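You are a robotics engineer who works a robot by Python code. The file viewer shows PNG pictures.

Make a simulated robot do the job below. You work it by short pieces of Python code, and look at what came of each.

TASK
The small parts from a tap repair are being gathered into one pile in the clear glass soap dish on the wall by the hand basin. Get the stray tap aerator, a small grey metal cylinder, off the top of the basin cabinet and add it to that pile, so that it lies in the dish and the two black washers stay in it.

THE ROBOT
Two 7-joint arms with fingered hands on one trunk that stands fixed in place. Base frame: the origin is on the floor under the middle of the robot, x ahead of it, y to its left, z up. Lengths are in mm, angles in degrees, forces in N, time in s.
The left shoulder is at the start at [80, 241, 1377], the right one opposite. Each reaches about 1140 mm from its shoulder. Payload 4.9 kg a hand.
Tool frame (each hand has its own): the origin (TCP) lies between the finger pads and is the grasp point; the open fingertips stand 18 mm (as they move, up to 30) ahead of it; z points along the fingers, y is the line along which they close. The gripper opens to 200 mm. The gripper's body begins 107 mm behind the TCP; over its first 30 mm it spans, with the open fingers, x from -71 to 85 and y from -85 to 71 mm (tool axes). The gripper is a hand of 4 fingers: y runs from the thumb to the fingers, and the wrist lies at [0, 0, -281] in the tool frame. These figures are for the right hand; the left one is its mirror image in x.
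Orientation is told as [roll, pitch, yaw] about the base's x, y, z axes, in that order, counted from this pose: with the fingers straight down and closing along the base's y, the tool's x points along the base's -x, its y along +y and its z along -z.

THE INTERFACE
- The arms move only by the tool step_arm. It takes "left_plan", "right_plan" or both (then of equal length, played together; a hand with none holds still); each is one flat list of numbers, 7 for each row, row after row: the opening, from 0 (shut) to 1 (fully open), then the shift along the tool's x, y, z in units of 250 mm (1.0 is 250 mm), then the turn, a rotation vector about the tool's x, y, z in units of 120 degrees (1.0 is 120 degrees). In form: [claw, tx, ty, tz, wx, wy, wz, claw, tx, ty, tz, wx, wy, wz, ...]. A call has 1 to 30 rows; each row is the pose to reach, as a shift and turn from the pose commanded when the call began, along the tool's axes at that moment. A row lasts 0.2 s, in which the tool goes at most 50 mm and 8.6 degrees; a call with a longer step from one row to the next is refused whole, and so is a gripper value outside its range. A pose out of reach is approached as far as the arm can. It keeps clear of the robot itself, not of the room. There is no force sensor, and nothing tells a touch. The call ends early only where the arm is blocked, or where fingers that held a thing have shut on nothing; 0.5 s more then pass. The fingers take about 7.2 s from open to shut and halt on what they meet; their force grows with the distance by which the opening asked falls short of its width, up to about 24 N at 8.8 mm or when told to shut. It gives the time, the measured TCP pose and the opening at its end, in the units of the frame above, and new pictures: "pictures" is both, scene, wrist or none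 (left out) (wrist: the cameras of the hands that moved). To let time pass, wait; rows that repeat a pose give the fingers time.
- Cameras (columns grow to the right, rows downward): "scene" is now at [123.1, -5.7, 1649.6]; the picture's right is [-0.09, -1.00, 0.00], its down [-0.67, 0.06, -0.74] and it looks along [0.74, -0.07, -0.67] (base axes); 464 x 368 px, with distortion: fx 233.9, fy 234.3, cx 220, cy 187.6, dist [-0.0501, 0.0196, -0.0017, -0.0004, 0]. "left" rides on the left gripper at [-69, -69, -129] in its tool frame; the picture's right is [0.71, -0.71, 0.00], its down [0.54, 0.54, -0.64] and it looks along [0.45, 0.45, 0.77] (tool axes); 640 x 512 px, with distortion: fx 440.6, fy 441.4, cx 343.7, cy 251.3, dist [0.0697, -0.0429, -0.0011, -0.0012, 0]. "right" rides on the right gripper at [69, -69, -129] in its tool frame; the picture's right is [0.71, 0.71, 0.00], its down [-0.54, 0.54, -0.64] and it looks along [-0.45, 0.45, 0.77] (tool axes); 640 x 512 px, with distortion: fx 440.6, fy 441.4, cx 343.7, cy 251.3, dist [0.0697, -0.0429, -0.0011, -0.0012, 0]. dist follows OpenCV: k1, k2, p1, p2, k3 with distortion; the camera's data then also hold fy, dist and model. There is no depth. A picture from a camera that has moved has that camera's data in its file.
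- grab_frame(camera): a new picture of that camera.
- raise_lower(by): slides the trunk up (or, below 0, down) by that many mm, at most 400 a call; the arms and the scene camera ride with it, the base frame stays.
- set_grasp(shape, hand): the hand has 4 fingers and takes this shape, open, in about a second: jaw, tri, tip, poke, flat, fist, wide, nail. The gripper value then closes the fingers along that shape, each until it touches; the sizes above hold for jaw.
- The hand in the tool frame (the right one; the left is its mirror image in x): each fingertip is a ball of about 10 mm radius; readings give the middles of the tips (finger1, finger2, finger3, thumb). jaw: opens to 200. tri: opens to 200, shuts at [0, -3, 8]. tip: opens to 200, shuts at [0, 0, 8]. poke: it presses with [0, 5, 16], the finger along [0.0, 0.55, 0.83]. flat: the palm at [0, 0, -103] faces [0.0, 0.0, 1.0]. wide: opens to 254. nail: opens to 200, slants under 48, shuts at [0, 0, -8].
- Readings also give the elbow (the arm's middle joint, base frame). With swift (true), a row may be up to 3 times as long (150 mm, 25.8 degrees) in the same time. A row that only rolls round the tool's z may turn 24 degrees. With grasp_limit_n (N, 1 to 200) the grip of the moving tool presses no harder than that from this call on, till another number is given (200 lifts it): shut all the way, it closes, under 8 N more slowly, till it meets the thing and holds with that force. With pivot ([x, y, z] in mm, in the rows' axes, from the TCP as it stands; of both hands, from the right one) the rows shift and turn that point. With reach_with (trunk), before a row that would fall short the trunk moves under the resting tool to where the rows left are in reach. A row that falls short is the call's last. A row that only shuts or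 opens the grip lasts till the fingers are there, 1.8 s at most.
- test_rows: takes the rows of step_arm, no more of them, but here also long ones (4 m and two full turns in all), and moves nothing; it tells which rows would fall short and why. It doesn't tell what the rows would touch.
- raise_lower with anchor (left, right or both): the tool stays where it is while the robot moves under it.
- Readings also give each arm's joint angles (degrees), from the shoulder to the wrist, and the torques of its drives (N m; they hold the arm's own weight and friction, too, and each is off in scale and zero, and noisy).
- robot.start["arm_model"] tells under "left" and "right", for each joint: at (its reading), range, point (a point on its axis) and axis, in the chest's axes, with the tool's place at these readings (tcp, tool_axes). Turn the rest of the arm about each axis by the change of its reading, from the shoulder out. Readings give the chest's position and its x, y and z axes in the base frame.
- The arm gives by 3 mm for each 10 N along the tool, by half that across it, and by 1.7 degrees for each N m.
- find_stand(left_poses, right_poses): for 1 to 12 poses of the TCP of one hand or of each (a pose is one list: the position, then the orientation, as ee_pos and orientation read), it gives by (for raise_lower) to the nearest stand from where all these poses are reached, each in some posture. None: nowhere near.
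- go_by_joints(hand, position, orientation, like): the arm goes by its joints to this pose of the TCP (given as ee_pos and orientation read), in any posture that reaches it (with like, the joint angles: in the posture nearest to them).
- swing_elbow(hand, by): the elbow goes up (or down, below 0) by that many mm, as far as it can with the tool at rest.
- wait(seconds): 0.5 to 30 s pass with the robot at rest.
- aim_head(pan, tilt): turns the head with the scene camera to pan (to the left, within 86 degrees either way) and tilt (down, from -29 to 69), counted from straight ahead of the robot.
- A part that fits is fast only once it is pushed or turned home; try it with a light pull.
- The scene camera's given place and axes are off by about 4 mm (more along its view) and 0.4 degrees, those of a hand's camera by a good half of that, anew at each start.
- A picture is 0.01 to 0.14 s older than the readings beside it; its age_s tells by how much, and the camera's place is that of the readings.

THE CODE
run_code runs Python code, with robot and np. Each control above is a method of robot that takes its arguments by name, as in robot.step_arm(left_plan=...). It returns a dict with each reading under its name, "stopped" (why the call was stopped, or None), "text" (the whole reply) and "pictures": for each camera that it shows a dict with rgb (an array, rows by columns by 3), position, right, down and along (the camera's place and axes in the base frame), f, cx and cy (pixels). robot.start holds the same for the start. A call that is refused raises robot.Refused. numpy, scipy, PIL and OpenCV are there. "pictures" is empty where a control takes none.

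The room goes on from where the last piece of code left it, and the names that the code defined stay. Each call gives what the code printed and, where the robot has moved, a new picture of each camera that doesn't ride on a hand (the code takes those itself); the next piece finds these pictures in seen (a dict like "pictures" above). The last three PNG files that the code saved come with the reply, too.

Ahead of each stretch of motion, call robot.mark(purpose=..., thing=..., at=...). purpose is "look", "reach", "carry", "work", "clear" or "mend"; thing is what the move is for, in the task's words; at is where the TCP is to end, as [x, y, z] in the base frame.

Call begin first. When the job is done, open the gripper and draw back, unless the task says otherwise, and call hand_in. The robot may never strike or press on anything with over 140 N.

Request:
begin()

```text
The code runs in /workdir/runs/start0.
clock: 0.0
left_ee_pos: [712.5, 305.8, 1318.6]
left_orientation: [0.1, 0.1, 0.0]
left_gripper_width: 200.0
left_shape: jaw
left_fingertips: [[-109.7, 0.0, 8.0], [0.4, 109.6, 8.3], [110.1, -0.4, 7.7], [-0.5, -109.2, 7.3]]
left_joint angles: [49.7, 101.9, -73.4, 89.9, -77.8, 106.2, -46.3]
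left_joint torques: [1.15, 32.34, 9.8, -0.1, 0.2, -0.08, -0.05]
left_elbow: [391.9, 546.1, 1481.0]
right_ee_pos: [713.9, -389.4, 1337.3]
right_orientation: [0.0, 0.3, -0.1]
right_gripper_width: 200.0
right_shape: jaw
right_fingertips: [[108.9, -0.1, 7.9], [-0.4, 108.8, 7.4], [-109.4, -0.2, 7.6], [0.2, -109.4, 7.7]]
right_joint angles: [-30.0, 109.3, 80.1, 85.6, 71.4, 100.7, 31.0]
right_joint torques: [1.93, 40.43, -10.52, -5.11, 0.08, -0.21, -0.03]
right_elbow: [464.0, -64.0, 1530.8]
trunk travel left (down, up): [-394.0, 446.0]
chest position: [6.5, 0.8, 1377.0]
chest axes: [[1.0, -0.0004, -0.0053], [0.0004, 1.0, -0.0012], [0.0053, 0.0012, 1.0]]
head pan, tilt: [-5.3, 41.9]
at 0 s; pictures: scene
```

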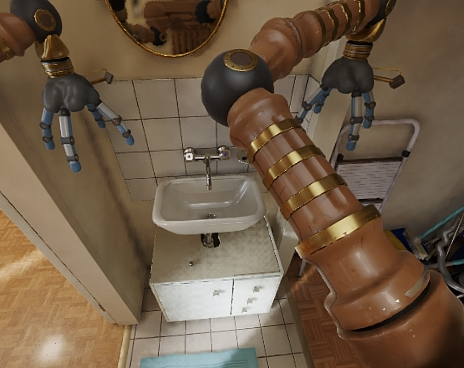

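```python
import cv2, json
from PIL import Image
print(robot.start.keys())
print(robot.start['arm_model'])
def save(p,name,scale=1,crop=None):
    im=p['rgb']
    if crop: 
        x0,y0,x1,y1=crop; im=im[y0:y1,x0:x1]
    im=cv2.resize(np.ascontiguousarray(im),None,fx=scale,fy=scale,interpolation=cv2.INTER_CUBIC)
    Image.fromarray(im).save(name)
P={}
for c in ['scene','left','right']:
    r=robot.grab_frame(camera=c)
    P[c]=r['pictures'][c]
    print(c,{k:v for k,v in P[c].items() if k!='rgb'})
save(P['scene'],'s.png',3); save(P['left'],'l.png',2); save(P['right'],'r.png',2)
```

```text
dict_keys(['stopped', 'text', 'clock', 'left_ee_pos', 'left_orientation', 'left_gripper_width', 'left_shape', 'left_fingertips', 'left_joint angles', 'left_joint torques', 'left_elbow', 'right_ee_pos', 'right_orientation', 'right_gripper_width', 'right_shape', 'right_fingertips', 'right_joint angles', 'right_joint torques', 'right_elbow', 'trunk travel left (down, up)', 'chest position', 'chest axes', 'head pan, tilt', 'pictures', 'arm_model'])
{'left': {'at': [49.69, 101.86, -73.36, 89.92, -77.84, 106.15, -46.29], 'range': [[-107.0, 107.0], [-66.0, 124.0], [-147.0, 147.0], [2.0, 147.0], [-164.0, 164.0], [-115.0, 115.0], [-172.0, 172.0]], 'point': [[72.1, 239.1, 111.1], [72.6, 239.2, 0.8], [157.4, 339.3, 29.0], [383.9, 545.3, 106.4], [501.4, 488.5, 152.5], [695.6, 302.2, 232.1], [696.3, 302.3, 162.1]], 'axis': [[-0.0053, -0.0012, 1.0], [0.7625, -0.6469, 0.0033], [-0.632, -0.746, -0.2099], [0.3508, -0.0339, -0.9358], [-0.6919, 0.664, -0.2834], [0.6907, 0.7231, 0.0076], [-0.0092, -0.0017, 1.0]], 'slides': [False, False, False, False, False, False, False], 'tcp': [698.2, 302.6, -48.6], 'tool_axes': [[-1.0, -0.0003, -0.0092], [-0.0003, 1.0, 0.0017], [0.0092, 0.0017, -1.0]]}, 'right': {'at':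 [-30.04, 109.25, 80.08, 85.63, 71.45, 100.7, 31.03], 'range': [[-107.0, 107.0], [-66.0, 124.0], [-147.0, 147.0], [2.0, 147.0], [-164.0, 164.0], [-115.0, 115.0], [-172.0, 172.0]], 'point': [[72.1, -242.8, 110.6], [72.6, -242.6, 0.2], [182.1, -179.3, 45.1], [455.7, -67.9, 156.7], [554.5, -157.0, 195.0], [696.0, -393.6, 248.0], [696.6, -393.5, 178.0]], 'axis': [[0.0053, 0.0012, -1.0], [0.5006, -0.8657, 0.0016], [0.8155, 0.4722, 0.3347], [0.3724, 0.0146, -0.928], [0.5039, -0.8428, 0.189], [0.8573, 0.5147, 0.0092], [0.0097, 0.0018, -1.0]], 'slides': [False, False, False, False, False, False, False], 'tcp': [698.7, -393.1, -32.7], 'tool_axes': [[-1.0, 0.0009, -0.0097], [0.0008, 1.0, 0.0018], [0.0097, 0.0018, -1.0]]}}
scene {'position': array([ 123.1,   -5.7, 1649.6]), 'right': array([-0.0919, -0.9958,  0.0017]), 'down': array([-0.6687,  0.0605, -0.7411]), 'along': array([ 0.7378, -0.0693, -0.6714]), 'f': 233.9, 'cx': 220.0, 'cy': 187.6, 'fy': 234.3, 'dist': array([-0.0501,  0.0196, -0.0017, -0.0004,  0.    ]), 'model': 'radial', 'age_s': 0.027}
left {'position': array([ 782. ,  236.9, 1448.3]), 'right': array([-0.7068, -0.7074,  0.002 ]), 'down': array([-0.5409,  0.5422,  0.643 ]), 'along': array([-0.456 ,  0.4533, -0.7659]), 'f': 440.6, 'cx': 343.7, 'cy': 251.3, 'fy': 441.4, 'dist': array([ 0.0697, -0.0429, -0.0011, -0.0012,  0.    ]), 'model': 'radial', 'age_s': 0.031}
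right {'position': array([ 642.8, -459.7, 1466.1]), 'right': array([-0.7061,  0.7081,  0.0018]), 'down': array([0.5436, 0.5403, 0.6423]), 'along': array([ 0.4538,  0.4545, -0.7665]), 'f': 440.6, 'cx': 343.7, 'cy': 251.3, 'fy': 441.4, 'dist': array([ 0.0697, -0.0429, -0.0011, -0.0012,  0.    ]), 'model': 'radial', 'age_s': 0.021}
at 0 s; pictures: s.png, l.png, r.png
```

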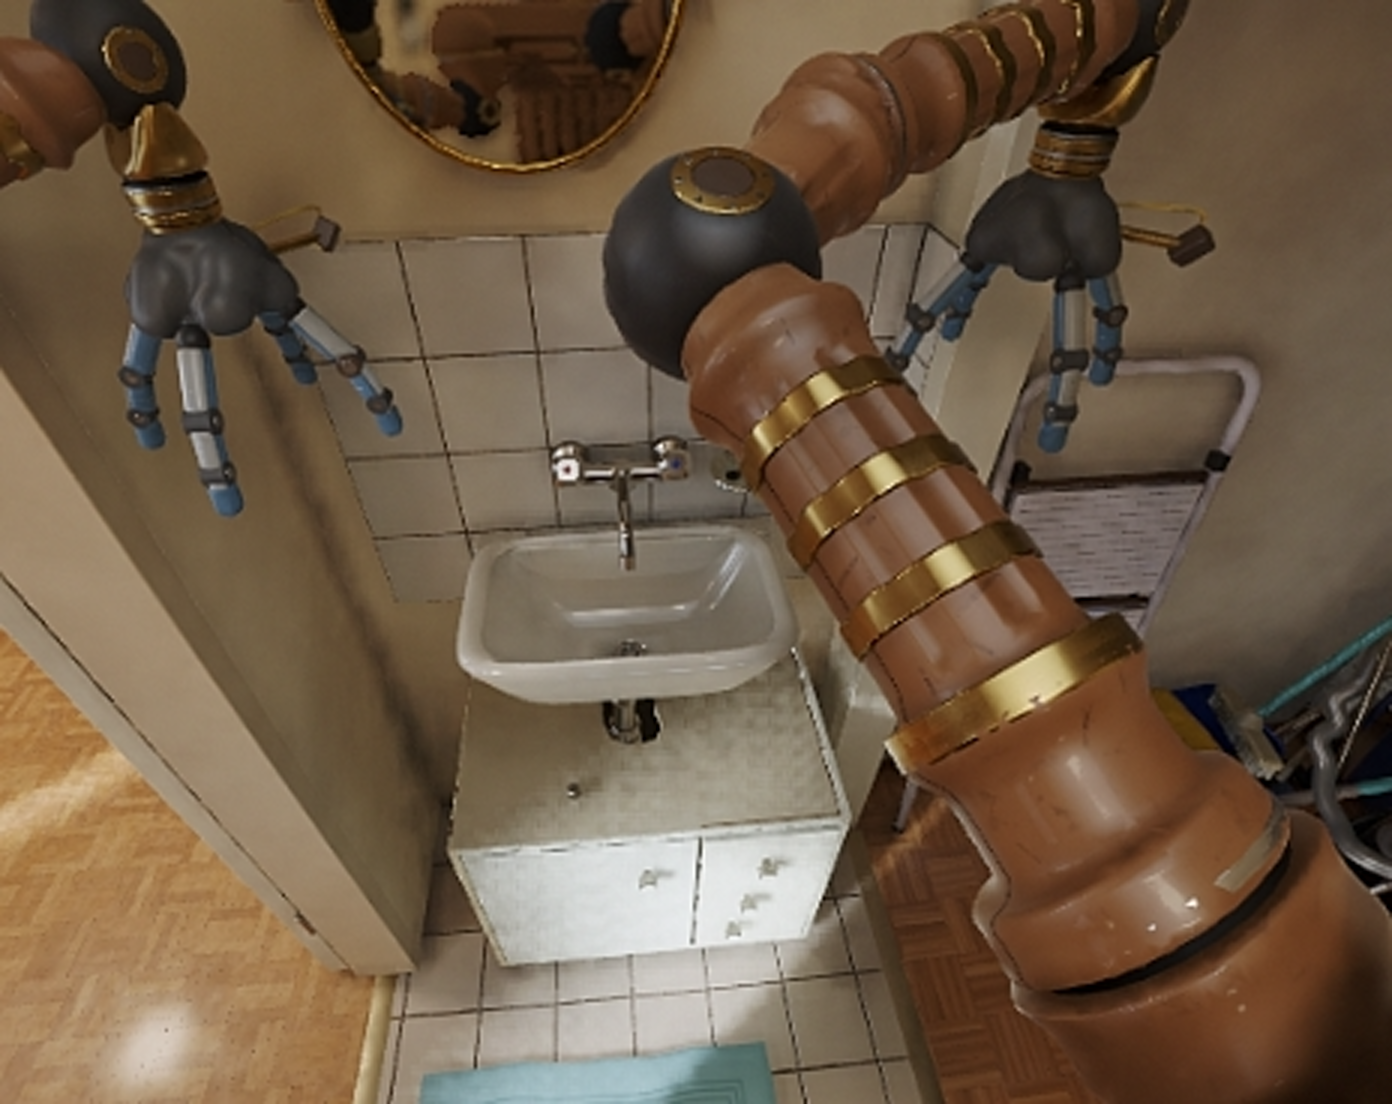

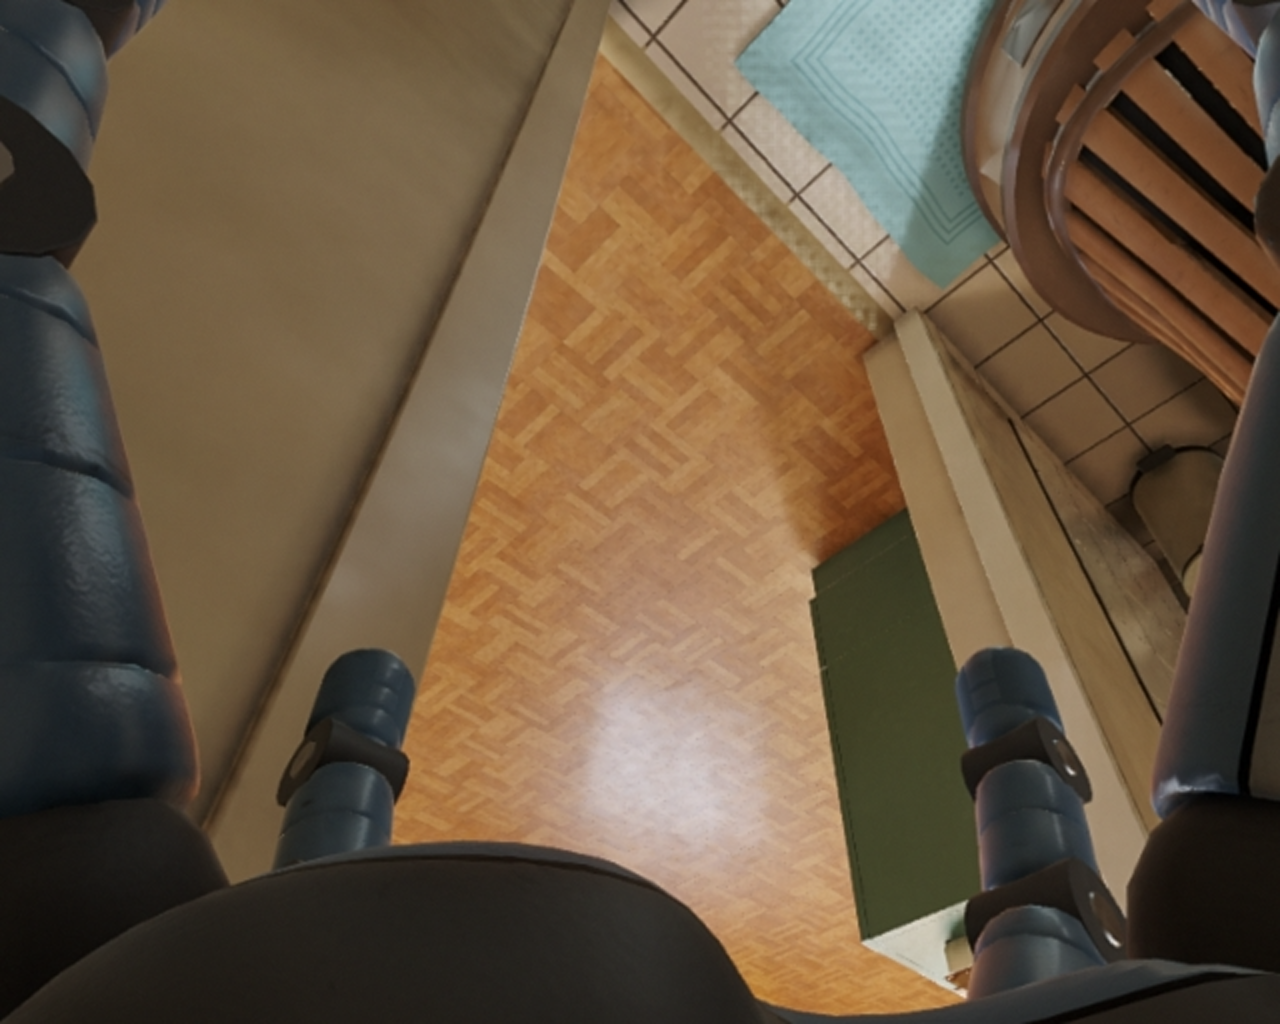

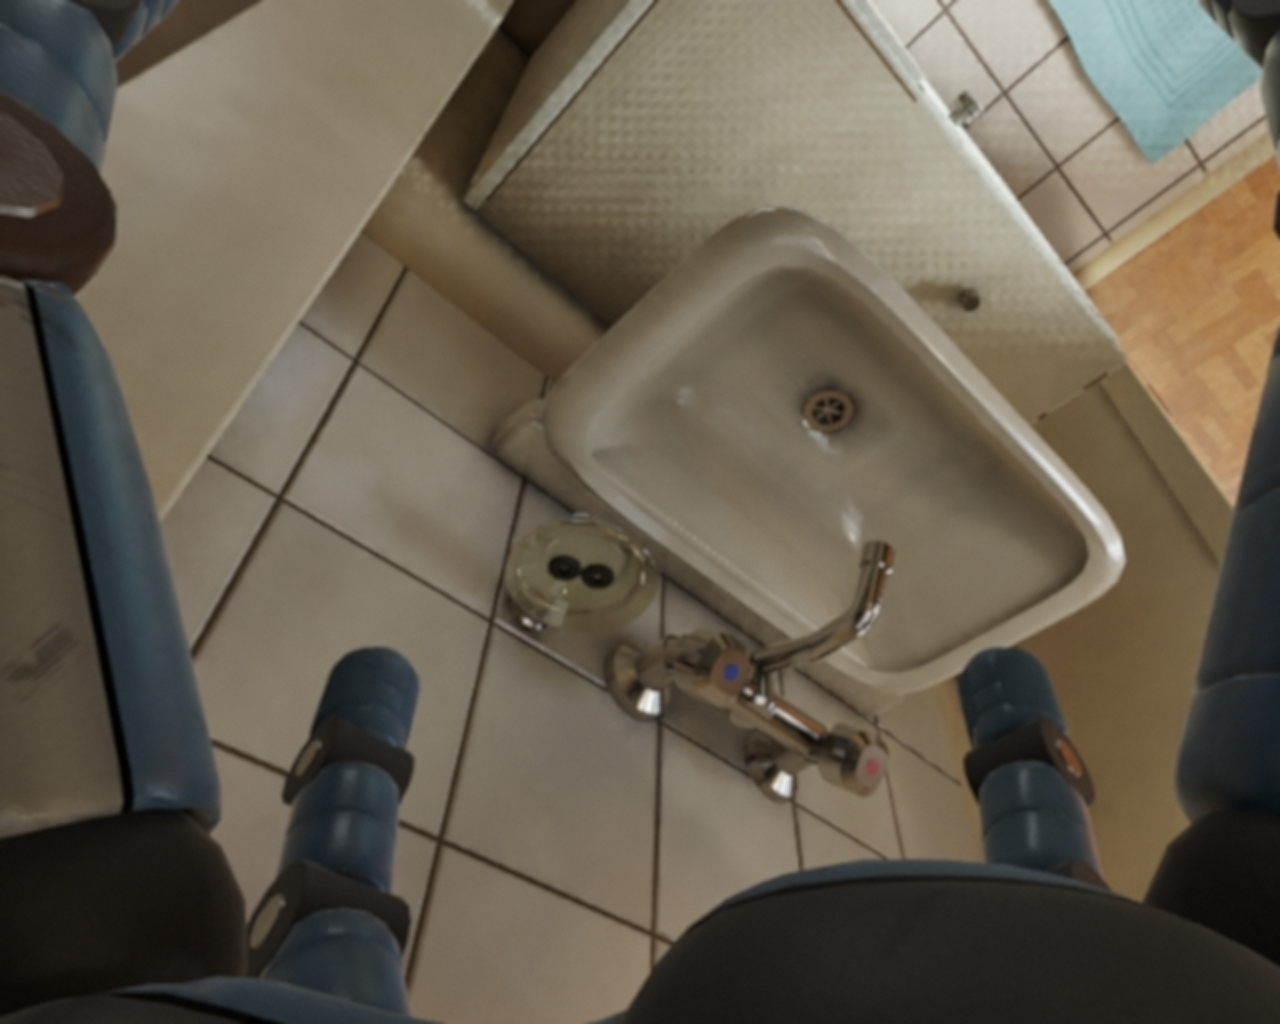

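```python
def ray(p,u,v):
    K=np.array([[p['f'],0,p['cx']],[0,p['fy'],p['cy']],[0,0,1]])
    x,y=cv2.undistortPoints(np.array([[[u,v]]],float),K,np.array(p['dist']))[0,0]
    d=x*np.array(p['right'])+y*np.array(p['down'])+np.array(p['along'])
    return np.array(p['position'],float),d/np.linalg.norm(d)
def tri(*obs):
    A=np.zeros((3,3));b=np.zeros(3);R=[]
    for p,u,v in obs:
        o,d=ray(p,u,v);M=np.eye(3)-np.outer(d,d);A+=M;b+=M@o;R.append((o,M))
    X=np.linalg.solve(A,b)
    return X.round(1),[round(float(np.linalg.norm(M@(X-o))),1) for o,M in R]
def onz(p,u,v,z):
    o,d=ray(p,u,v);return (o+d*(z-o[2])/d[2]).round(1)
def proj(p,X):
    X=np.atleast_2d(np.array(X,float))-p['position']
    c=np.stack([X@p['right'],X@p['down'],X@p['along']],1)
    K=np.array([[p['f'],0,p['cx']],[0,p['fy'],p['cy']],[0,0,1]])
    return cv2.projectPoints(c,np.zeros(3),np.zeros(3),K,np.array(p['dist']))[0][:,0]
def zoom(p,name,crop,scale,step=10):
    x0,y0,x1,y1=crop
    im=cv2.resize(np.ascontiguousarray(p['rgb'][y0:y1,x0:x1]),None,fx=scale,fy=scale,interpolation=cv2.INTER_CUBIC)
    for x in range((x0//step+1)*step,x1,step):
        X=int((x-x0+.5)*scale);cv2.line(im,(X,0),(X,8),(255,255,0),1);cv2.putText(im,str(x),(X-12,20),0,.4,(255,255,0),1)
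    for y in range((y0//step+1)*step,y1,step):
        Y=int((y-y0+.5)*scale);cv2.line(im,(0,Y),(8,Y),(255,255,0),1);cv2.putText(im,str(y),(10,Y+4),0,.4,(255,255,0),1)
    Image.fromarray(im).save(name)
def avg(c,n=8):
    ps=[robot.grab_frame(camera=c)['pictures'][c] for i in range(n)]
    p=dict(ps[0]);p['rgb']=np.mean([q['rgb'] for q in ps],0).round().astype(np.uint8);return p
S0=avg('scene');R0=avg('right')
zoom(S0,'a.png',(140,135,300,330),6)
zoom(R0,'b.png',(230,220,470,420),5)
zoom(R0,'c.png',(440,110,530,200),10)
```

```text
at 0 s; pictures: a.png, b.png, c.png
```

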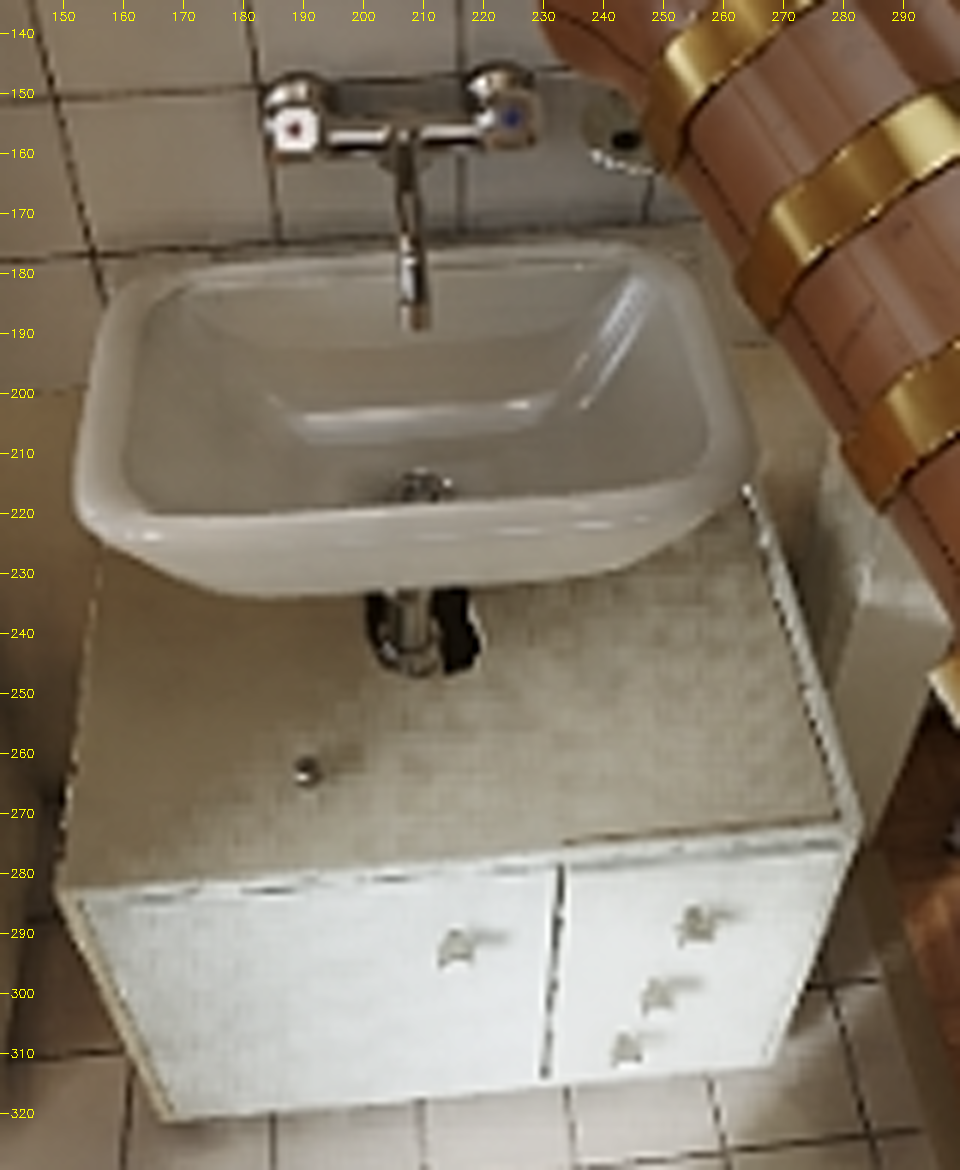

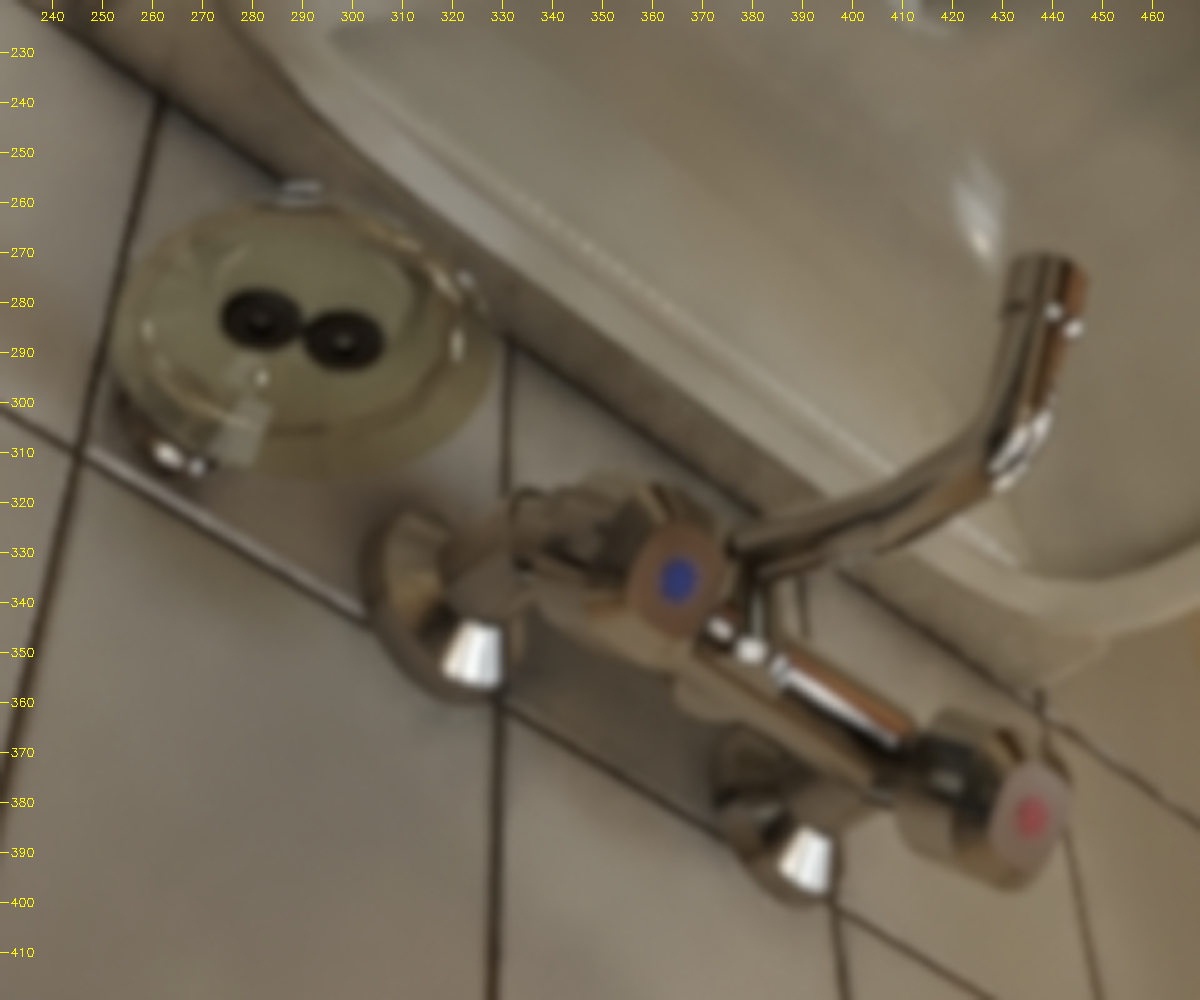

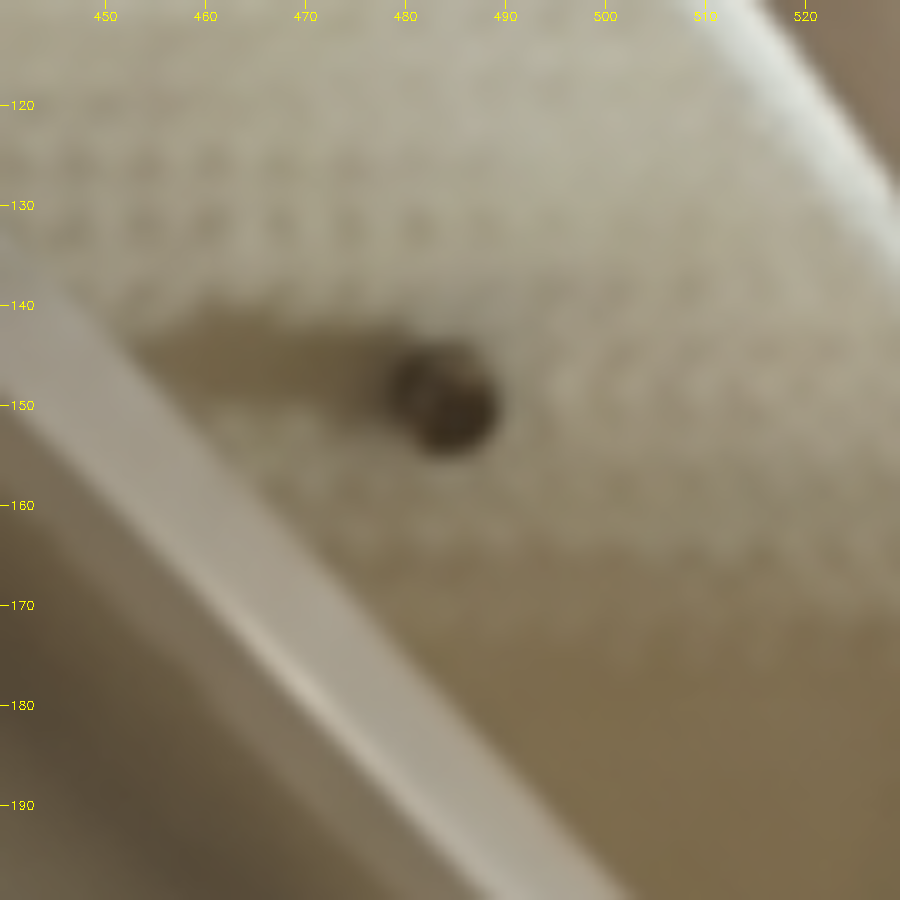

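```python
print('aer',tri((S0,190.5,263),(R0,484,149.5)))
print('blue',tri((S0,224.6,154.2),(R0,365.2,335.5)))
print('red',tri((S0,188.5,156),(R0,435.8,383)))
print('washer',tri((S0,243.8,157.7),(R0,298.3,287.6)))
print('drain',tri((S0,209.5,216),(R0,414,205)))
print('spout',tri((S0,208.6,188.5),(R0,439,273)))
print('cab FL',tri((S0,149,282.5),(R0,562,180)))
print('knob',tri((S0,215.5,292.5),(R0,483,53)))
print('tile',tri((S0,216,147.7),(R0,329,360.5)),tri((S0,181.5,149),(R0,396,400)))
print('cab BR',tri((S0,264,215),(R0,236,103)))
zoom(R0,'b.png',(200,0,640,400),3,20)
zoom(S0,'a.png',(90,50,350,230),5)
```

```text
aer (array([748.5,  83.3, 575.6]), [2.1, 2.1])
blue (array([ 957.3, -104.1, 1080.5]), [1.3, 1.3])
red (array([ 956.7,   50.4, 1081.5]), [1.0, 1.0])
washer (array([ 994. , -197.8, 1030.2]), [2.1, 2.1])
drain (array([884.8, -27.7, 766.8]), [3.9, 3.9])
spout (array([867.5, -27.5, 968. ]), [2.4, 2.4])
cab FL (array([667.2, 283.7, 565.4]), [1.7, 1.7])
knob (array([639.5, -35. , 451.7]), [3.6, 3.6])
tile (array([1060.2,  -74.4, 1050.9]), [0.1, 0.1]) (array([1063. ,   86.4, 1049.2]), [1.9, 1.9])
cab BR (array([1052.2, -364.9,  556.1]), [3.1, 3.1])
at 0 s; pictures: b.png, a.png
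```

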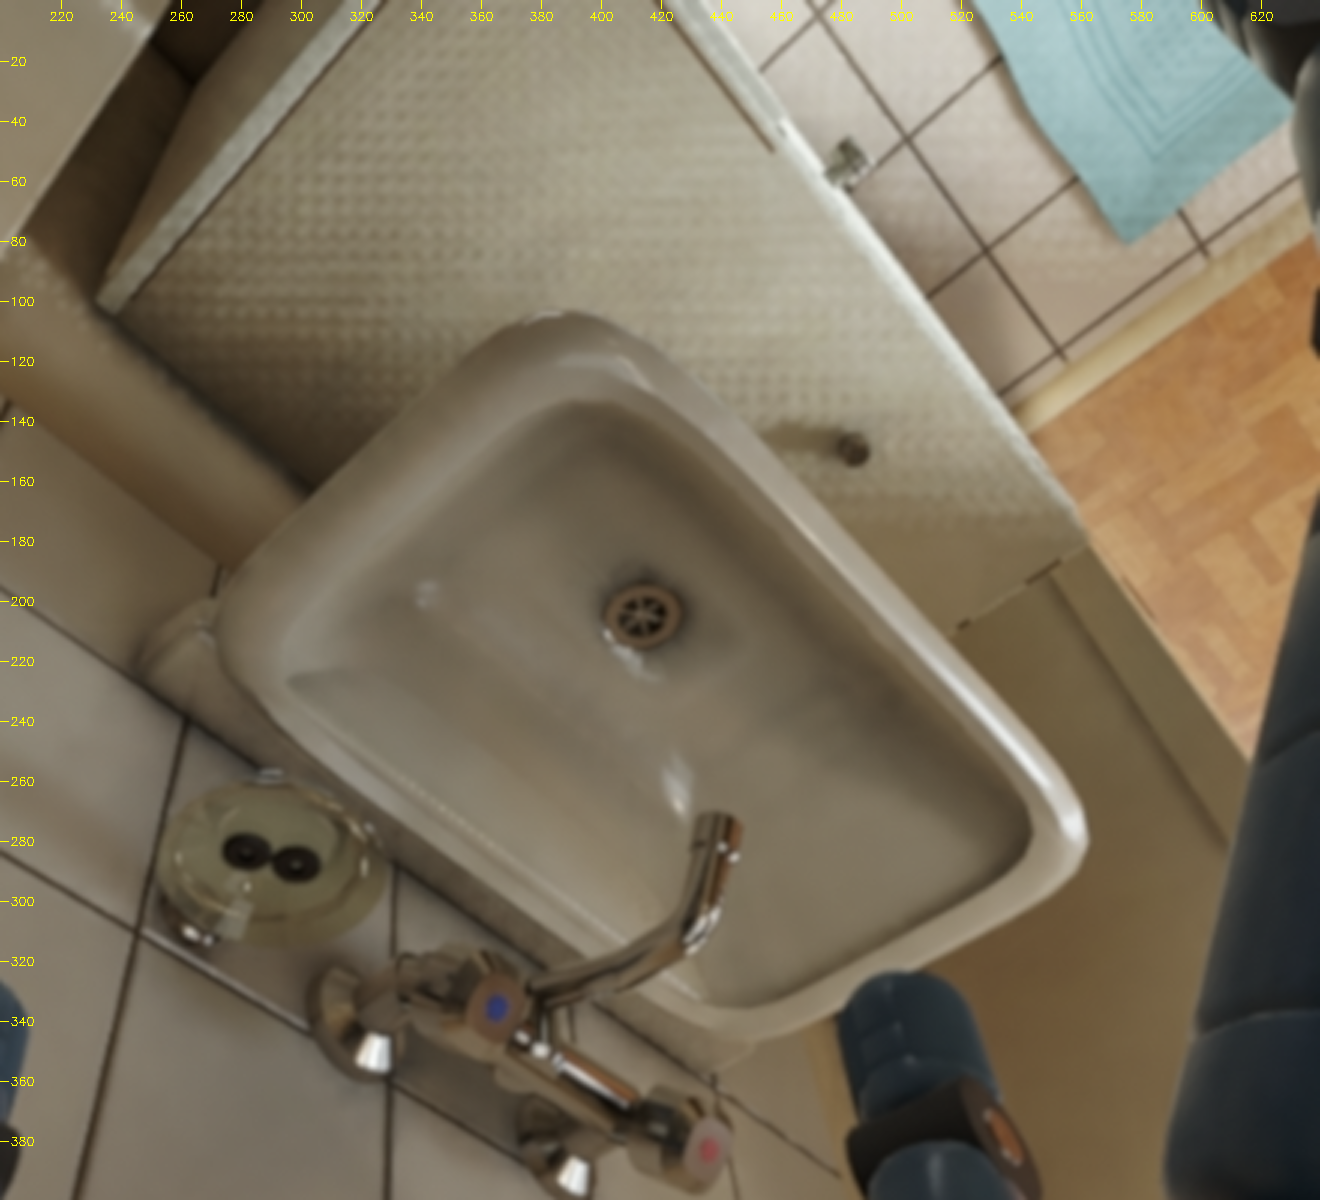

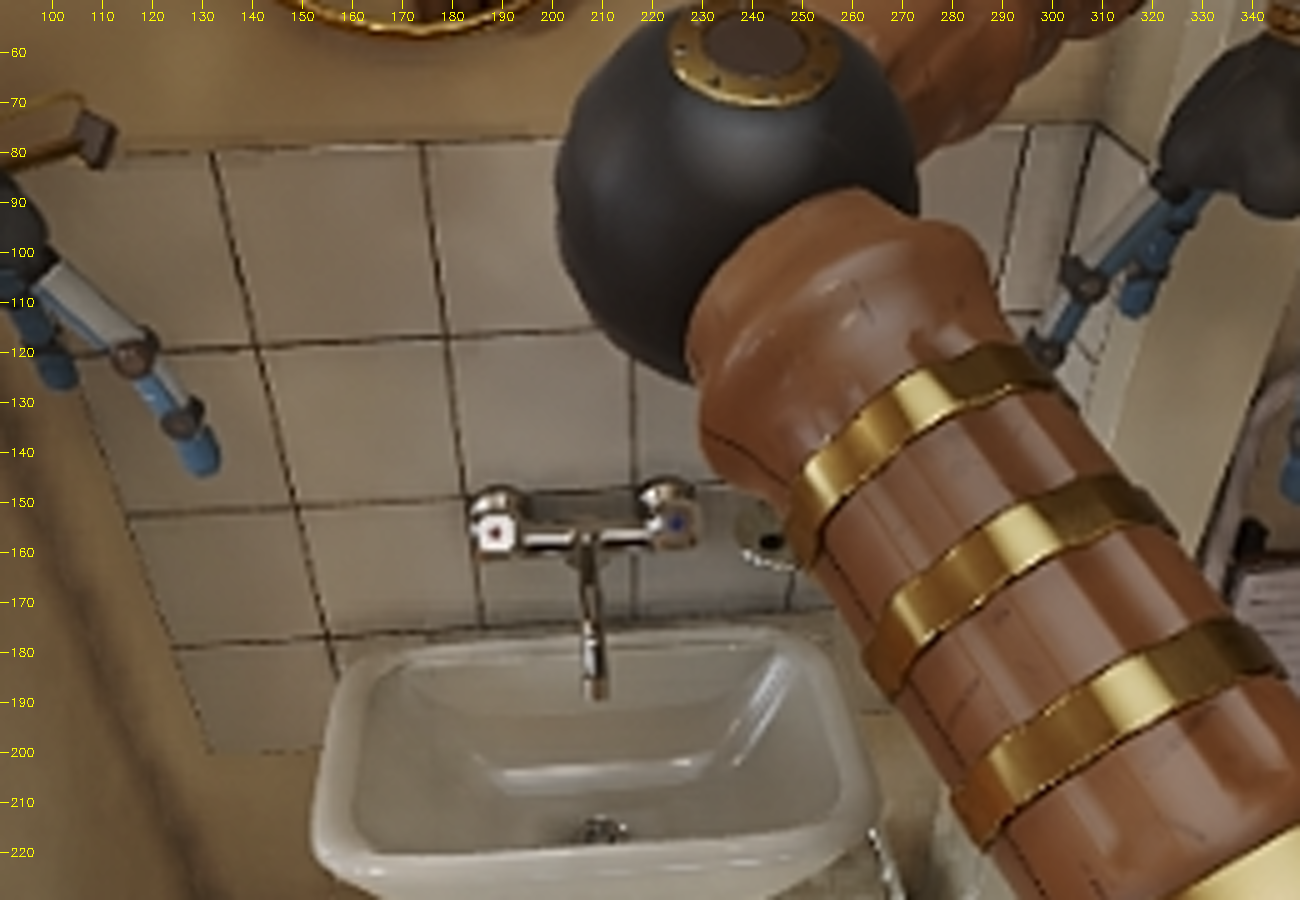

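```python
for z in [840,860,880,900]:
    print(z)
    print(' S inner front',[tuple(onz(S0,u,v,z)[:2]) for u,v in [(175,220.3),(210,218.5),(240,216)]])
    print(' R outer front',[tuple(onz(R0,u,v,z)[:2]) for u,v in [(420,114),(452,143),(500,195),(555,262)]])
    print(' S left',[tuple(onz(S0,u,v,z)[:2]) for u,v in [(151.6,216),(154,200),(157,186)]])
    print(' R left',[tuple(onz(R0,u,v,z)[:2]) for u,v in [(552,297),(520,317),(480,338)]])
    print(' S right',[tuple(onz(S0,u,v,z)[:2]) for u,v in [(265,210),(261,196)]])
    print(' R right',[tuple(onz(R0,u,v,z)[:2]) for u,v in [(360,113),(320,149),(280,190)]])
print('floor left jamb',onz(S0,138,324,0),onz(S0,113,323,0),onz(S0,146,280,0))
L0=P['left']
print('left jamb L',onz(L0,300,27,0),onz(L0,450,160,0),onz(L0,432,177,0))
def onx(p,u,v,x):
    o,d=ray(p,u,v);return (o+d*(x-o[0])/d[0]).round(1)
print('right corner',onx(S0,309,74,1061), onz(S0,319,82,onx(S0,309,74,1061)[2]))
print('mirror bottom',onx(S0,175,57,1050))
print('dish rim')
for z in [1035,1045,1055]:
    print([tuple(onz(R0,u,v,z)[:2]) for u,v in [(252,287),(260,270),(285,260),(310,266),(328,288),(318,308),(292,315),(266,308)]])
print(onz(R0,281.7,283.4,1030),onz(R0,298.3,287.6,1030), onx(R0,262,305,1058))
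print('cab front',[tuple(onz(S0,u,v,566)) for u,v in [(149,282.5),(200,279),(282,273)]])
```

```text
840
 S inner front [(np.float64(814.0), np.float64(131.4)), (np.float64(810.7), np.float64(-25.4)), (np.float64(813.0), np.float64(-162.3))]
 R outer front [(np.float64(749.8), np.float64(-193.7)), (np.float64(744.0), np.float64(-123.1)), (np.float64(743.8), np.float64(10.0)), (np.float64(753.2), np.float64(210.7))]
 S left [(np.float64(848.7), np.float64(239.3)), (np.float64(951.9), np.float64(240.1)), (np.float64(1054.4), np.float64(236.3))]
 R left [(np.float64(803.5), np.float64(292.5)), (np.float64(879.9), np.float64(300.8)), (np.float64(978.0), np.float64(300.2))]
 S right [(np.float64(838.6), np.float64(-284.5)), (np.float64(932.5), np.float64(-286.5))]
 R right [(np.float64(810.4), np.float64(-257.2)), (np.float64(893.4), np.float64(-259.9)), (np.float64(994.2), np.float64(-256.5))]
860
 S inner front [(np.float64(796.9), np.float64(128.0)), (np.float64(793.7), np.float64(-24.9)), (np.float64(796.0), np.float64(-158.4))]
 R outer front [(np.float64(746.4), np.float64(-202.2)), (np.float64(740.8), np.float64(-133.9)), (np.float64(740.5), np.float64(-5.0)), (np.float64(749.7), np.float64(189.3))]
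 S left [(np.float64(830.8), np.float64(233.3)), (np.float64(931.4), np.float64(234.1)), (np.float64(1031.4), np.float64(230.4))]
 R left [(np.float64(798.3), np.float64(268.5)), (np.float64(872.3), np.float64(276.5)), (np.float64(967.2), np.float64(275.9))]
 S right [(np.float64(820.9), np.float64(-277.7)), (np.float64(912.5), np.float64(-279.6))]
 R right [(np.float64(805.1), np.float64(-263.6)), (np.float64(885.4), np.float64(-266.2)), (np.float64(983.0), np.float64(-263.0))]
880
 S inner front [(np.float64(779.9), np.float64(124.6)), (np.float64(776.7), np.float64(-24.4)), (np.float64(778.9), np.float64(-154.6))]
 R outer front [(np.float64(743.0), np.float64(-210.7)), (np.float64(737.6), np.float64(-144.6)), (np.float64(737.3), np.float64(-20.0)), (np.float64(746.1), np.float64(167.9))]
 S left [(np.float64(812.9), np.float64(227.2)), (np.float64(910.9), np.float64(228.0)), (np.float64(1008.4), np.float64(224.4))]
 R left [(np.float64(793.2), np.float64(244.4)), (np.float64(864.7), np.float64(252.2)), (np.float64(956.5), np.float64(251.6))]
 S right [(np.float64(803.2), np.float64(-270.8)), (np.float64(892.5), np.float64(-272.6))]
 R right [(np.float64(799.7), np.float64(-270.1)), (np.float64(877.4), np.float64(-272.6)), (np.float64(971.8), np.float64(-269.4))]
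900
 S inner front [(np.float64(762.8), np.float64(121.2)), (np.float64(759.7), np.float64(-23.9)), (np.float64(761.9), np.float64(-150.7))]
 R outer front [(np.float64(739.5), np.float64(-219.2)), (np.float64(734.3), np.float64(-155.4)), (np.float64(734.1), np.float64(-35.0)), (np.float64(742.6), np.float64(146.5))]
 S left [(np.float64(794.9), np.float64(221.2)), (np.float64(890.4), np.float64(221.9)), (np.float64(985.4), np.float64(218.4))]
 R left [(np.float64(788.1), np.float64(220.4)), (np.float64(857.2), np.float64(227.9)), (np.float64(945.8), np.float64(227.4))]
 S right [(np.float64(785.6), np.float64(-263.9)), (np.float64(872.5), np.float64(-265.7))]
 R right [(np.float64(794.4), np.float64(-276.6)), (np.float64(869.4), np.float64(-279.0)), (np.float64(960.6), np.float64(-275.9))]
floor left jamb [674.7 473.2   0. ] [693.4 636.8   0. ] [974.5 461.    0. ]
left jamb L [626.2 571.5   0. ] [-48.1 514.9  -0. ] [-58.  603.9   0. ]
right corner [1061.  -445.9 1370.9] [ 966.1 -446.7 1370.9]
mirror bottom [1050.    68.4 1442.2]
dish rim
[(np.float64(1031.1), np.float64(-247.9)), (np.float64(998.6), np.float64(-259.6)), (np.float64(962.0), np.float64(-247.6)), (np.float64(947.0), np.float64(-217.7)), (np.float64(959.6), np.float64(-173.1)), (np.float64(998.6), np.float64(-155.6)), (np.float64(1035.9), np.float64(-172.3)), (np.float64(1050.6), np.float64(-208.2))]
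[(np.float64(1022.1), np.float64(-252.8)), (np.float64(990.4), np.float64(-264.3)), (np.float64(954.6), np.float64(-252.5)), (np.float64(939.9), np.float64(-223.3)), (np.float64(952.3), np.float64(-179.7)), (np.float64(990.3), np.float64(-162.7)), (np.float64(1026.7), np.float64(-179.0)), (np.float64(1041.1), np.float64(-214.1))]
[(np.float64(1013.0), np.float64(-257.8)), (np.float64(982.1), np.float64(-268.9)), (np.float64(947.2), np.float64(-257.5)), (np.float64(932.9), np.float64(-228.9)), (np.float64(944.9), np.float64(-186.4)), (np.float64(982.1), np.float64(-169.7)), (np.float64(1017.6), np.float64(-185.6)), (np.float64(1031.6), np.float64(-219.9))]
[1001.6 -220.9 1030. ] [ 991.7 -199.5 1030. ] [1058.  -211.1 1026.1]
cab front [(np.float64(668.4), np.float64(284.7), np.float64(566.0)), (np.float64(665.6), np.float64(39.7), np.float64(566.0)), (np.float64(658.3), np.float64(-366.0), np.float64(566.0))]
at 0 s; pictures: none, as the robot has not moved
```

```python
from scipy.spatial.transform import Rotation as Rot, Slerp
from scipy.interpolate import CubicSpline, PchipInterpolator
np.set_printoptions(suppress=True,precision=1,linewidth=160)
RZ=np.diag([-1.,1,-1])
def Rm(o): return Rot.from_euler('xyz',o,degrees=True).as_matrix()@RZ
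def rows(p0,o0,path):
    R0_=Rm(o0);out=[]
    for g,p,o in path:
        t=R0_.T@(np.array(p,float)-p0)/250
        w=Rot.from_matrix(R0_.T@Rm(o)).as_rotvec(degrees=True)/120
        out+=[float(g),*map(float,t),*map(float,w)]
    return out
def spline(keys,n,ease=(1,1)):
    # keys: (opening, pos, ori); smooth path, eased in time
    K=np.array([[g,*p,*o] for g,p,o in keys],float)
    d=np.r_[0,np.cumsum(np.maximum(np.linalg.norm(np.diff(K[:,1:4],axis=0),axis=1),3*np.linalg.norm(np.diff(K[:,4:],axis=0),axis=1)))]
    f=PchipInterpolator(d,K)
    t=(np.arange(n)+.5)/n
    v=np.ones(n)
    if ease[0]: v*=np.sin(np.clip(t/.2,0,1)*np.pi/2)
    if ease[1]: v*=np.sin(np.clip((1-t)/.3,0,1)*np.pi/2)
    s=np.cumsum(v)/v.sum()*d[-1]
    return [(q[0],q[1:4],q[4:]) for q in f(s)]
st=robot.start
cp=np.array(st['right_ee_pos']);co=np.array(st['right_orientation'])
print([onz(S0,205,233,z) for z in (720,750,780,810)])
keys=[(1,cp,co),(.75,[620,-230,1080],[0,-12,0]),(.45,[560,-20,800],[0,-26,0]),(.25,[610,75,660],[0,-32,0])]
path=spline(keys,28)
for q in path[::3]:print(q)
r=robot.test_rows(right_plan=rows(cp,co,path));print(r['text'])
path2=path[1::2]+[(.25,[700,83,620],[0,-32,0]),(.25,[742,83,587],[0,-32,0]),(.25,[600,60,650],[0,-32,0]),(.25,[570,-20,850],[0,-40,0]),(.25,[700,-180,1100],[0,-55,0]),(.25,[960,-220,1090],[0,-60,0]),(.25,[965,-220,1050],[0,-60,0])]
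r=robot.test_rows(right_plan=rows(cp,co,path2));print(r)
print(robot.find_stand(right_poses=[[742,83,587,0,-32,0],[965,-220,1050,0,-60,0]]))
```

```text
[array([822.7,   1.7, 720. ]), array([800.1,   1.4, 750. ]), array([777.5,   1.2, 780. ]), array([754.9,   1. , 810. ])]
(np.float64(0.9960542604470306), array([ 712.1, -387. , 1333. ]), array([ 0. ,  0.1, -0.1]))
(np.float64(0.9424119469999557), array([ 688. , -354.1, 1275.8]), array([ 0. , -2.6, -0.1]))
(np.float64(0.856772245963338), array([ 653.8, -299.9, 1186.9]), array([ 0. , -6.8, -0. ]))
(np.float64(0.7677106774650513), array([ 624.9, -241.8, 1097.4]), array([  0. , -11.1,  -0. ]))
(np.float64(0.6784378927251229), array([ 599.7, -179.2, 1009.1]), array([  0. , -15.6,   0. ]))
(np.float64(0.5888440215742848), array([ 576. , -111.9,  921.8]), array([  0., -20.,   0.]))
(np.float64(0.4919306078129646), array([561.5, -45.2, 834.7]), array([  0. , -24.4,   0. ]))
(np.float64(0.3824637339067053), array([568.6,  15.4, 749.1]), array([  0. , -28.3,   0. ]))
(np.float64(0.2870695750024481), array([597. ,  59.1, 684.1]), array([  0., -31.,   0.]))
(np.float64(0.2500000000000001), array([610.,  75., 660.]), array([  0., -32.,   0.]))
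every row is in reach
right fingertips at the last pose, as now bent (base frame): [[523.0, 73.0, 595.0], [615.0, 183.0, 653.0], [707.0, 74.0, 711.0], [615.0, -36.0, 653.0]]
{'stopped': None, 'text': 'every row is in reach\nright fingertips at the last pose, as now bent (base frame): [[917.0, -221.0, 953.0], [971.0, -112.0, 1048.0], [1025.0, -221.0, 1142.0], [971.0, -331.0, 1047.0]]', 'every row is in reach': '', 'right fingertips at the last pose, as now bent (base frame)': [[917.0, -221.0, 953.0], [971.0, -112.0, 1048.0], [1025.0, -221.0, 1142.0], [971.0, -331.0, 1047.0]], 'pictures': {}}
{'stopped': None, 'text': 'by: -200.0', 'by': -200.0, 'pictures': {}}
at 0 s; pictures: scene
```

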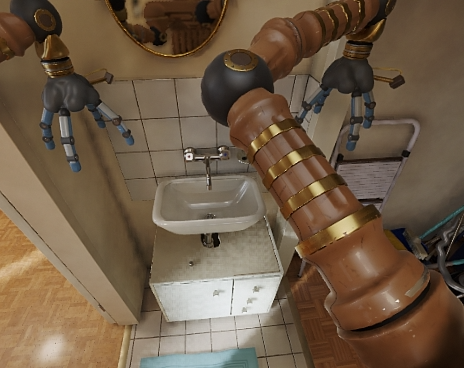

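```python
for ex in [10,25,40,60]:
    p2=path[1::2]+[(.25,[700,83,620],[0,-32,0]),(.25,[742+ex*.62,83+ex*.39,587-ex*.67],[0,-32,0])]
    print(ex,robot.test_rows(right_plan=rows(cp,co,p2))['text'])
AM=robot.start['arm_model']['right']
def fk(q,chest=np.array(st['chest position']),CA=np.array(st['chest axes'])):
    R=np.eye(3);t=np.zeros(3);pts=[]
    for i in range(7):
        a=np.array(AM['axis'][i]);p=np.array(AM['point'][i]);pts.append(R@p+t)
        Ri=Rot.from_rotvec(a/np.linalg.norm(a)*(q[i]-AM['at'][i]),degrees=True).as_matrix()
        t=R@(p-Ri@p)+t;R=R@Ri
    pts.append(R@np.array(AM['tcp'])+t)
    return np.array(pts)@CA+chest, CA.T@R@np.array(AM['tool_axes']).T
print(fk(st['right_joint angles'])[0])
from scipy.optimize import least_squares
def ik(q0,p,o):
    lo,hi=np.array(AM['range']).T
    def f(q):
        P_,R=fk(q);return np.r_[P_[-1]-p,5*Rot.from_matrix(R@Rm(o).T).as_rotvec(degrees=True),.05*(q-q0)]
    return least_squares(f,q0,bounds=(lo,hi)).x
q=np.array(st['right_joint angles'])
for g,p,o in path2:
    q=ik(q,np.array(p),o);F=fk(q)[0];print(np.array(p),q,F[3],F[5])
```

```text
10 every row is in reach
right fingertips at the last pose, as now bent (base frame): [[661.0, 86.0, 516.0], [753.0, 195.0, 574.0], [846.0, 86.0, 632.0], [754.0, -24.0, 574.0]]
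25 every row is in reach
right fingertips at the last pose, as now bent (base frame): [[671.0, 91.0, 506.0], [763.0, 200.0, 564.0], [855.0, 92.0, 622.0], [763.0, -19.0, 564.0]]
40 every row is in reach
right fingertips at the last pose, as now bent (base frame): [[680.0, 97.0, 496.0], [772.0, 206.0, 554.0], [864.0, 97.0, 612.0], [772.0, -13.0, 554.0]]
60 right hand would fall short: row 16 (row 16: the arm is stretched; short by 19.0 mm and 0.0 degrees; the last pose is in reach with the trunk moved by -150.0 mm; with reach_with the robot looks for a place from which the rows are in reach)
right fingertips at the last pose, as now bent (base frame): [[693.0, 105.0, 482.0], [785.0, 214.0, 541.0], [877.0, 105.0, 599.0], [785.0, -5.0, 541.0]]
[[  79.1 -241.9 1487.5]
 [  79.  -241.8 1377.1]
 [ 188.8 -178.6 1421.5]
 [ 463.   -67.4 1531.7]
 [ 561.9 -156.6 1569.6]
 [ 703.6 -393.2 1622.1]
 [ 703.8 -393.2 1552.1]
 [ 704.8 -393.  1341.4]]
[ 706.7 -380.  1320.6] [-31.7 107.9  80.8  87.6  72.7  99.2  31.4] [ 460.8  -53.9 1520.9] [ 704.4 -380.  1601.3]
[ 688.  -354.1 1275.8] [-37.4 105.2  81.7  97.   76.   94.9  28.7] [ 445.4  -13.2 1500.6] [ 675.3 -354.1 1556.3]
[ 664.8 -318.6 1216.9] [-44.3 101.7  84.  107.3  81.9  89.7  26.2] [ 420.8   33.8 1472. ] [ 638.5 -318.6 1496.4]
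[ 643.4 -280.9 1157. ] [-50.9  98.   88.  115.7  89.4  84.9  24.7] [ 390.5   75.4 1440.7] [ 603.1 -280.9 1434.8]
[ 624.9 -241.8 1097.4] [-57.3  94.2  93.3 121.8  98.3  80.2  24.4] [ 355.1  111.1 1407.8] [ 570.6 -241.8 1372.9]
[ 608.3 -200.8 1038.4] [-63.7  90.5  99.8 125.6 108.2  75.4  25.2] [ 313.7  141.1 1374. ] [ 540.1 -200.8 1310.7]
[ 591.3 -157.   979.9] [-70.6  86.9 107.2 127.3 118.5  70.   27.2] [ 264.7  165.5 1340.5] [ 509.  -157.  1248.3]
[ 576.  -111.9  921.8] [-77.3  83.4 114.6 126.4 128.4  63.6  30.2] [ 213.3  181.2 1308.5] [ 479.9 -111.9 1185.6]
[564.8 -67.1 863.8] [-83.1  80.  121.1 122.5 136.6  56.   33.8] [ 167.   187.3 1278.2] [ 455.4  -67.1 1122.3]
[560.  -23.9 805.5] [-87.1  76.4 126.2 115.9 142.8  47.5  37.4] [ 134.   184.9 1248.4] [ 438.1  -23.9 1058.3]
[568.6  15.4 749.1] [-88.2  72.6 129.1 106.5 146.1  38.8  40.7] [ 124.4  176.  1218.9] [435.7  15.4 996.3]
[588.   47.2 702. ] [-86.4  69.3 130.2  96.1 146.5  30.9  43.3] [ 136.6  164.3 1194.3] [446.5  47.2 944.5]
[604.1  67.9 670.9] [-83.9  67.1 130.7  88.1 145.8  25.2  44.9] [ 152.9  154.2 1178.6] [457.2  67.9 910.1]
[610.  75. 660.] [-82.8  66.4 130.9  85.1 145.4  23.1  45.4] [ 160.   150.1 1173.3] [461.3  75.  898.1]
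[700  83 620] [-64.4  66.  133.7  64.1 130.9  12.5  46.5] [ 277.6  103.3 1169.4] [551.2  82.9 858.1]
[742  83 587] [-57.6  58.4 125.1  47.3  99.3  12.4  83.6] [ 305.4   50.8 1122.5] [593.1  82.7 825.1]
[600  60 650] [-92.3  55.  121.6  86.2 141.9  31.7  66.2] [ 100.4  113.3 1103. ] [451.3  60.2 888. ]
[570 -20 850] [-106.9   58.7  119.3  121.6  152.4   49.8   56.7] [   5.5  124.2 1127.5] [ 389.6  -19.9 1065. ]
[ 700 -180 1100] [-76.6  58.9  93.4 134.1 159.   74.5  37.1] [ 208.1  120.  1144.4] [ 470.  -179.9 1261. ]
[ 960 -220 1090] [-47.1  65.3  83.1  92.5 159.9  55.2  35.6] [ 387.1   29.3 1194.6] [ 716.9 -220.  1230.4]
[ 965 -220 1050] [-46.6  62.6  84.4  89.5 162.9  52.   35. ] [ 383.4   19.6 1175.2] [ 721.9 -220.  1190.4]
at 0 s; pictures: scene
```

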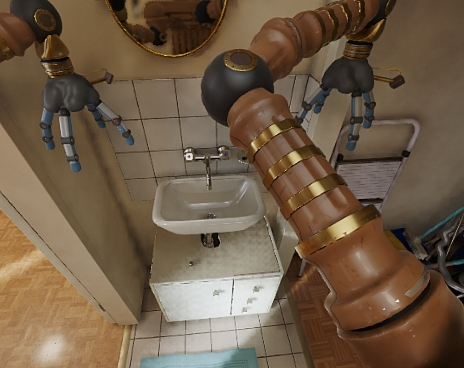

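```python
robot.mark(purpose='look',thing='room beside the right arm',at=list(map(float,cp)))
r=robot.aim_head(pan=-55,tilt=42)
S1=avg('scene',4);zoom(S1,'a.png',(0,0,464,368),3,20)
print({k:v for k,v in S1.items() if k!='rgb'})
```

```text
{'position': array([  87.4,  -67.2, 1649.8]), 'right': array([-0.8, -0.6,  0. ]), 'down': array([-0.4,  0.5, -0.7]), 'along': array([ 0.4, -0.6, -0.7]), 'f': 233.9, 'cx': 220.0, 'cy': 187.6, 'fy': 234.3, 'dist': array([-0.1,  0. , -0. , -0. ,  0. ]), 'model': 'radial', 'age_s': 0.042}
at 2 s; pictures: scene, a.png
```

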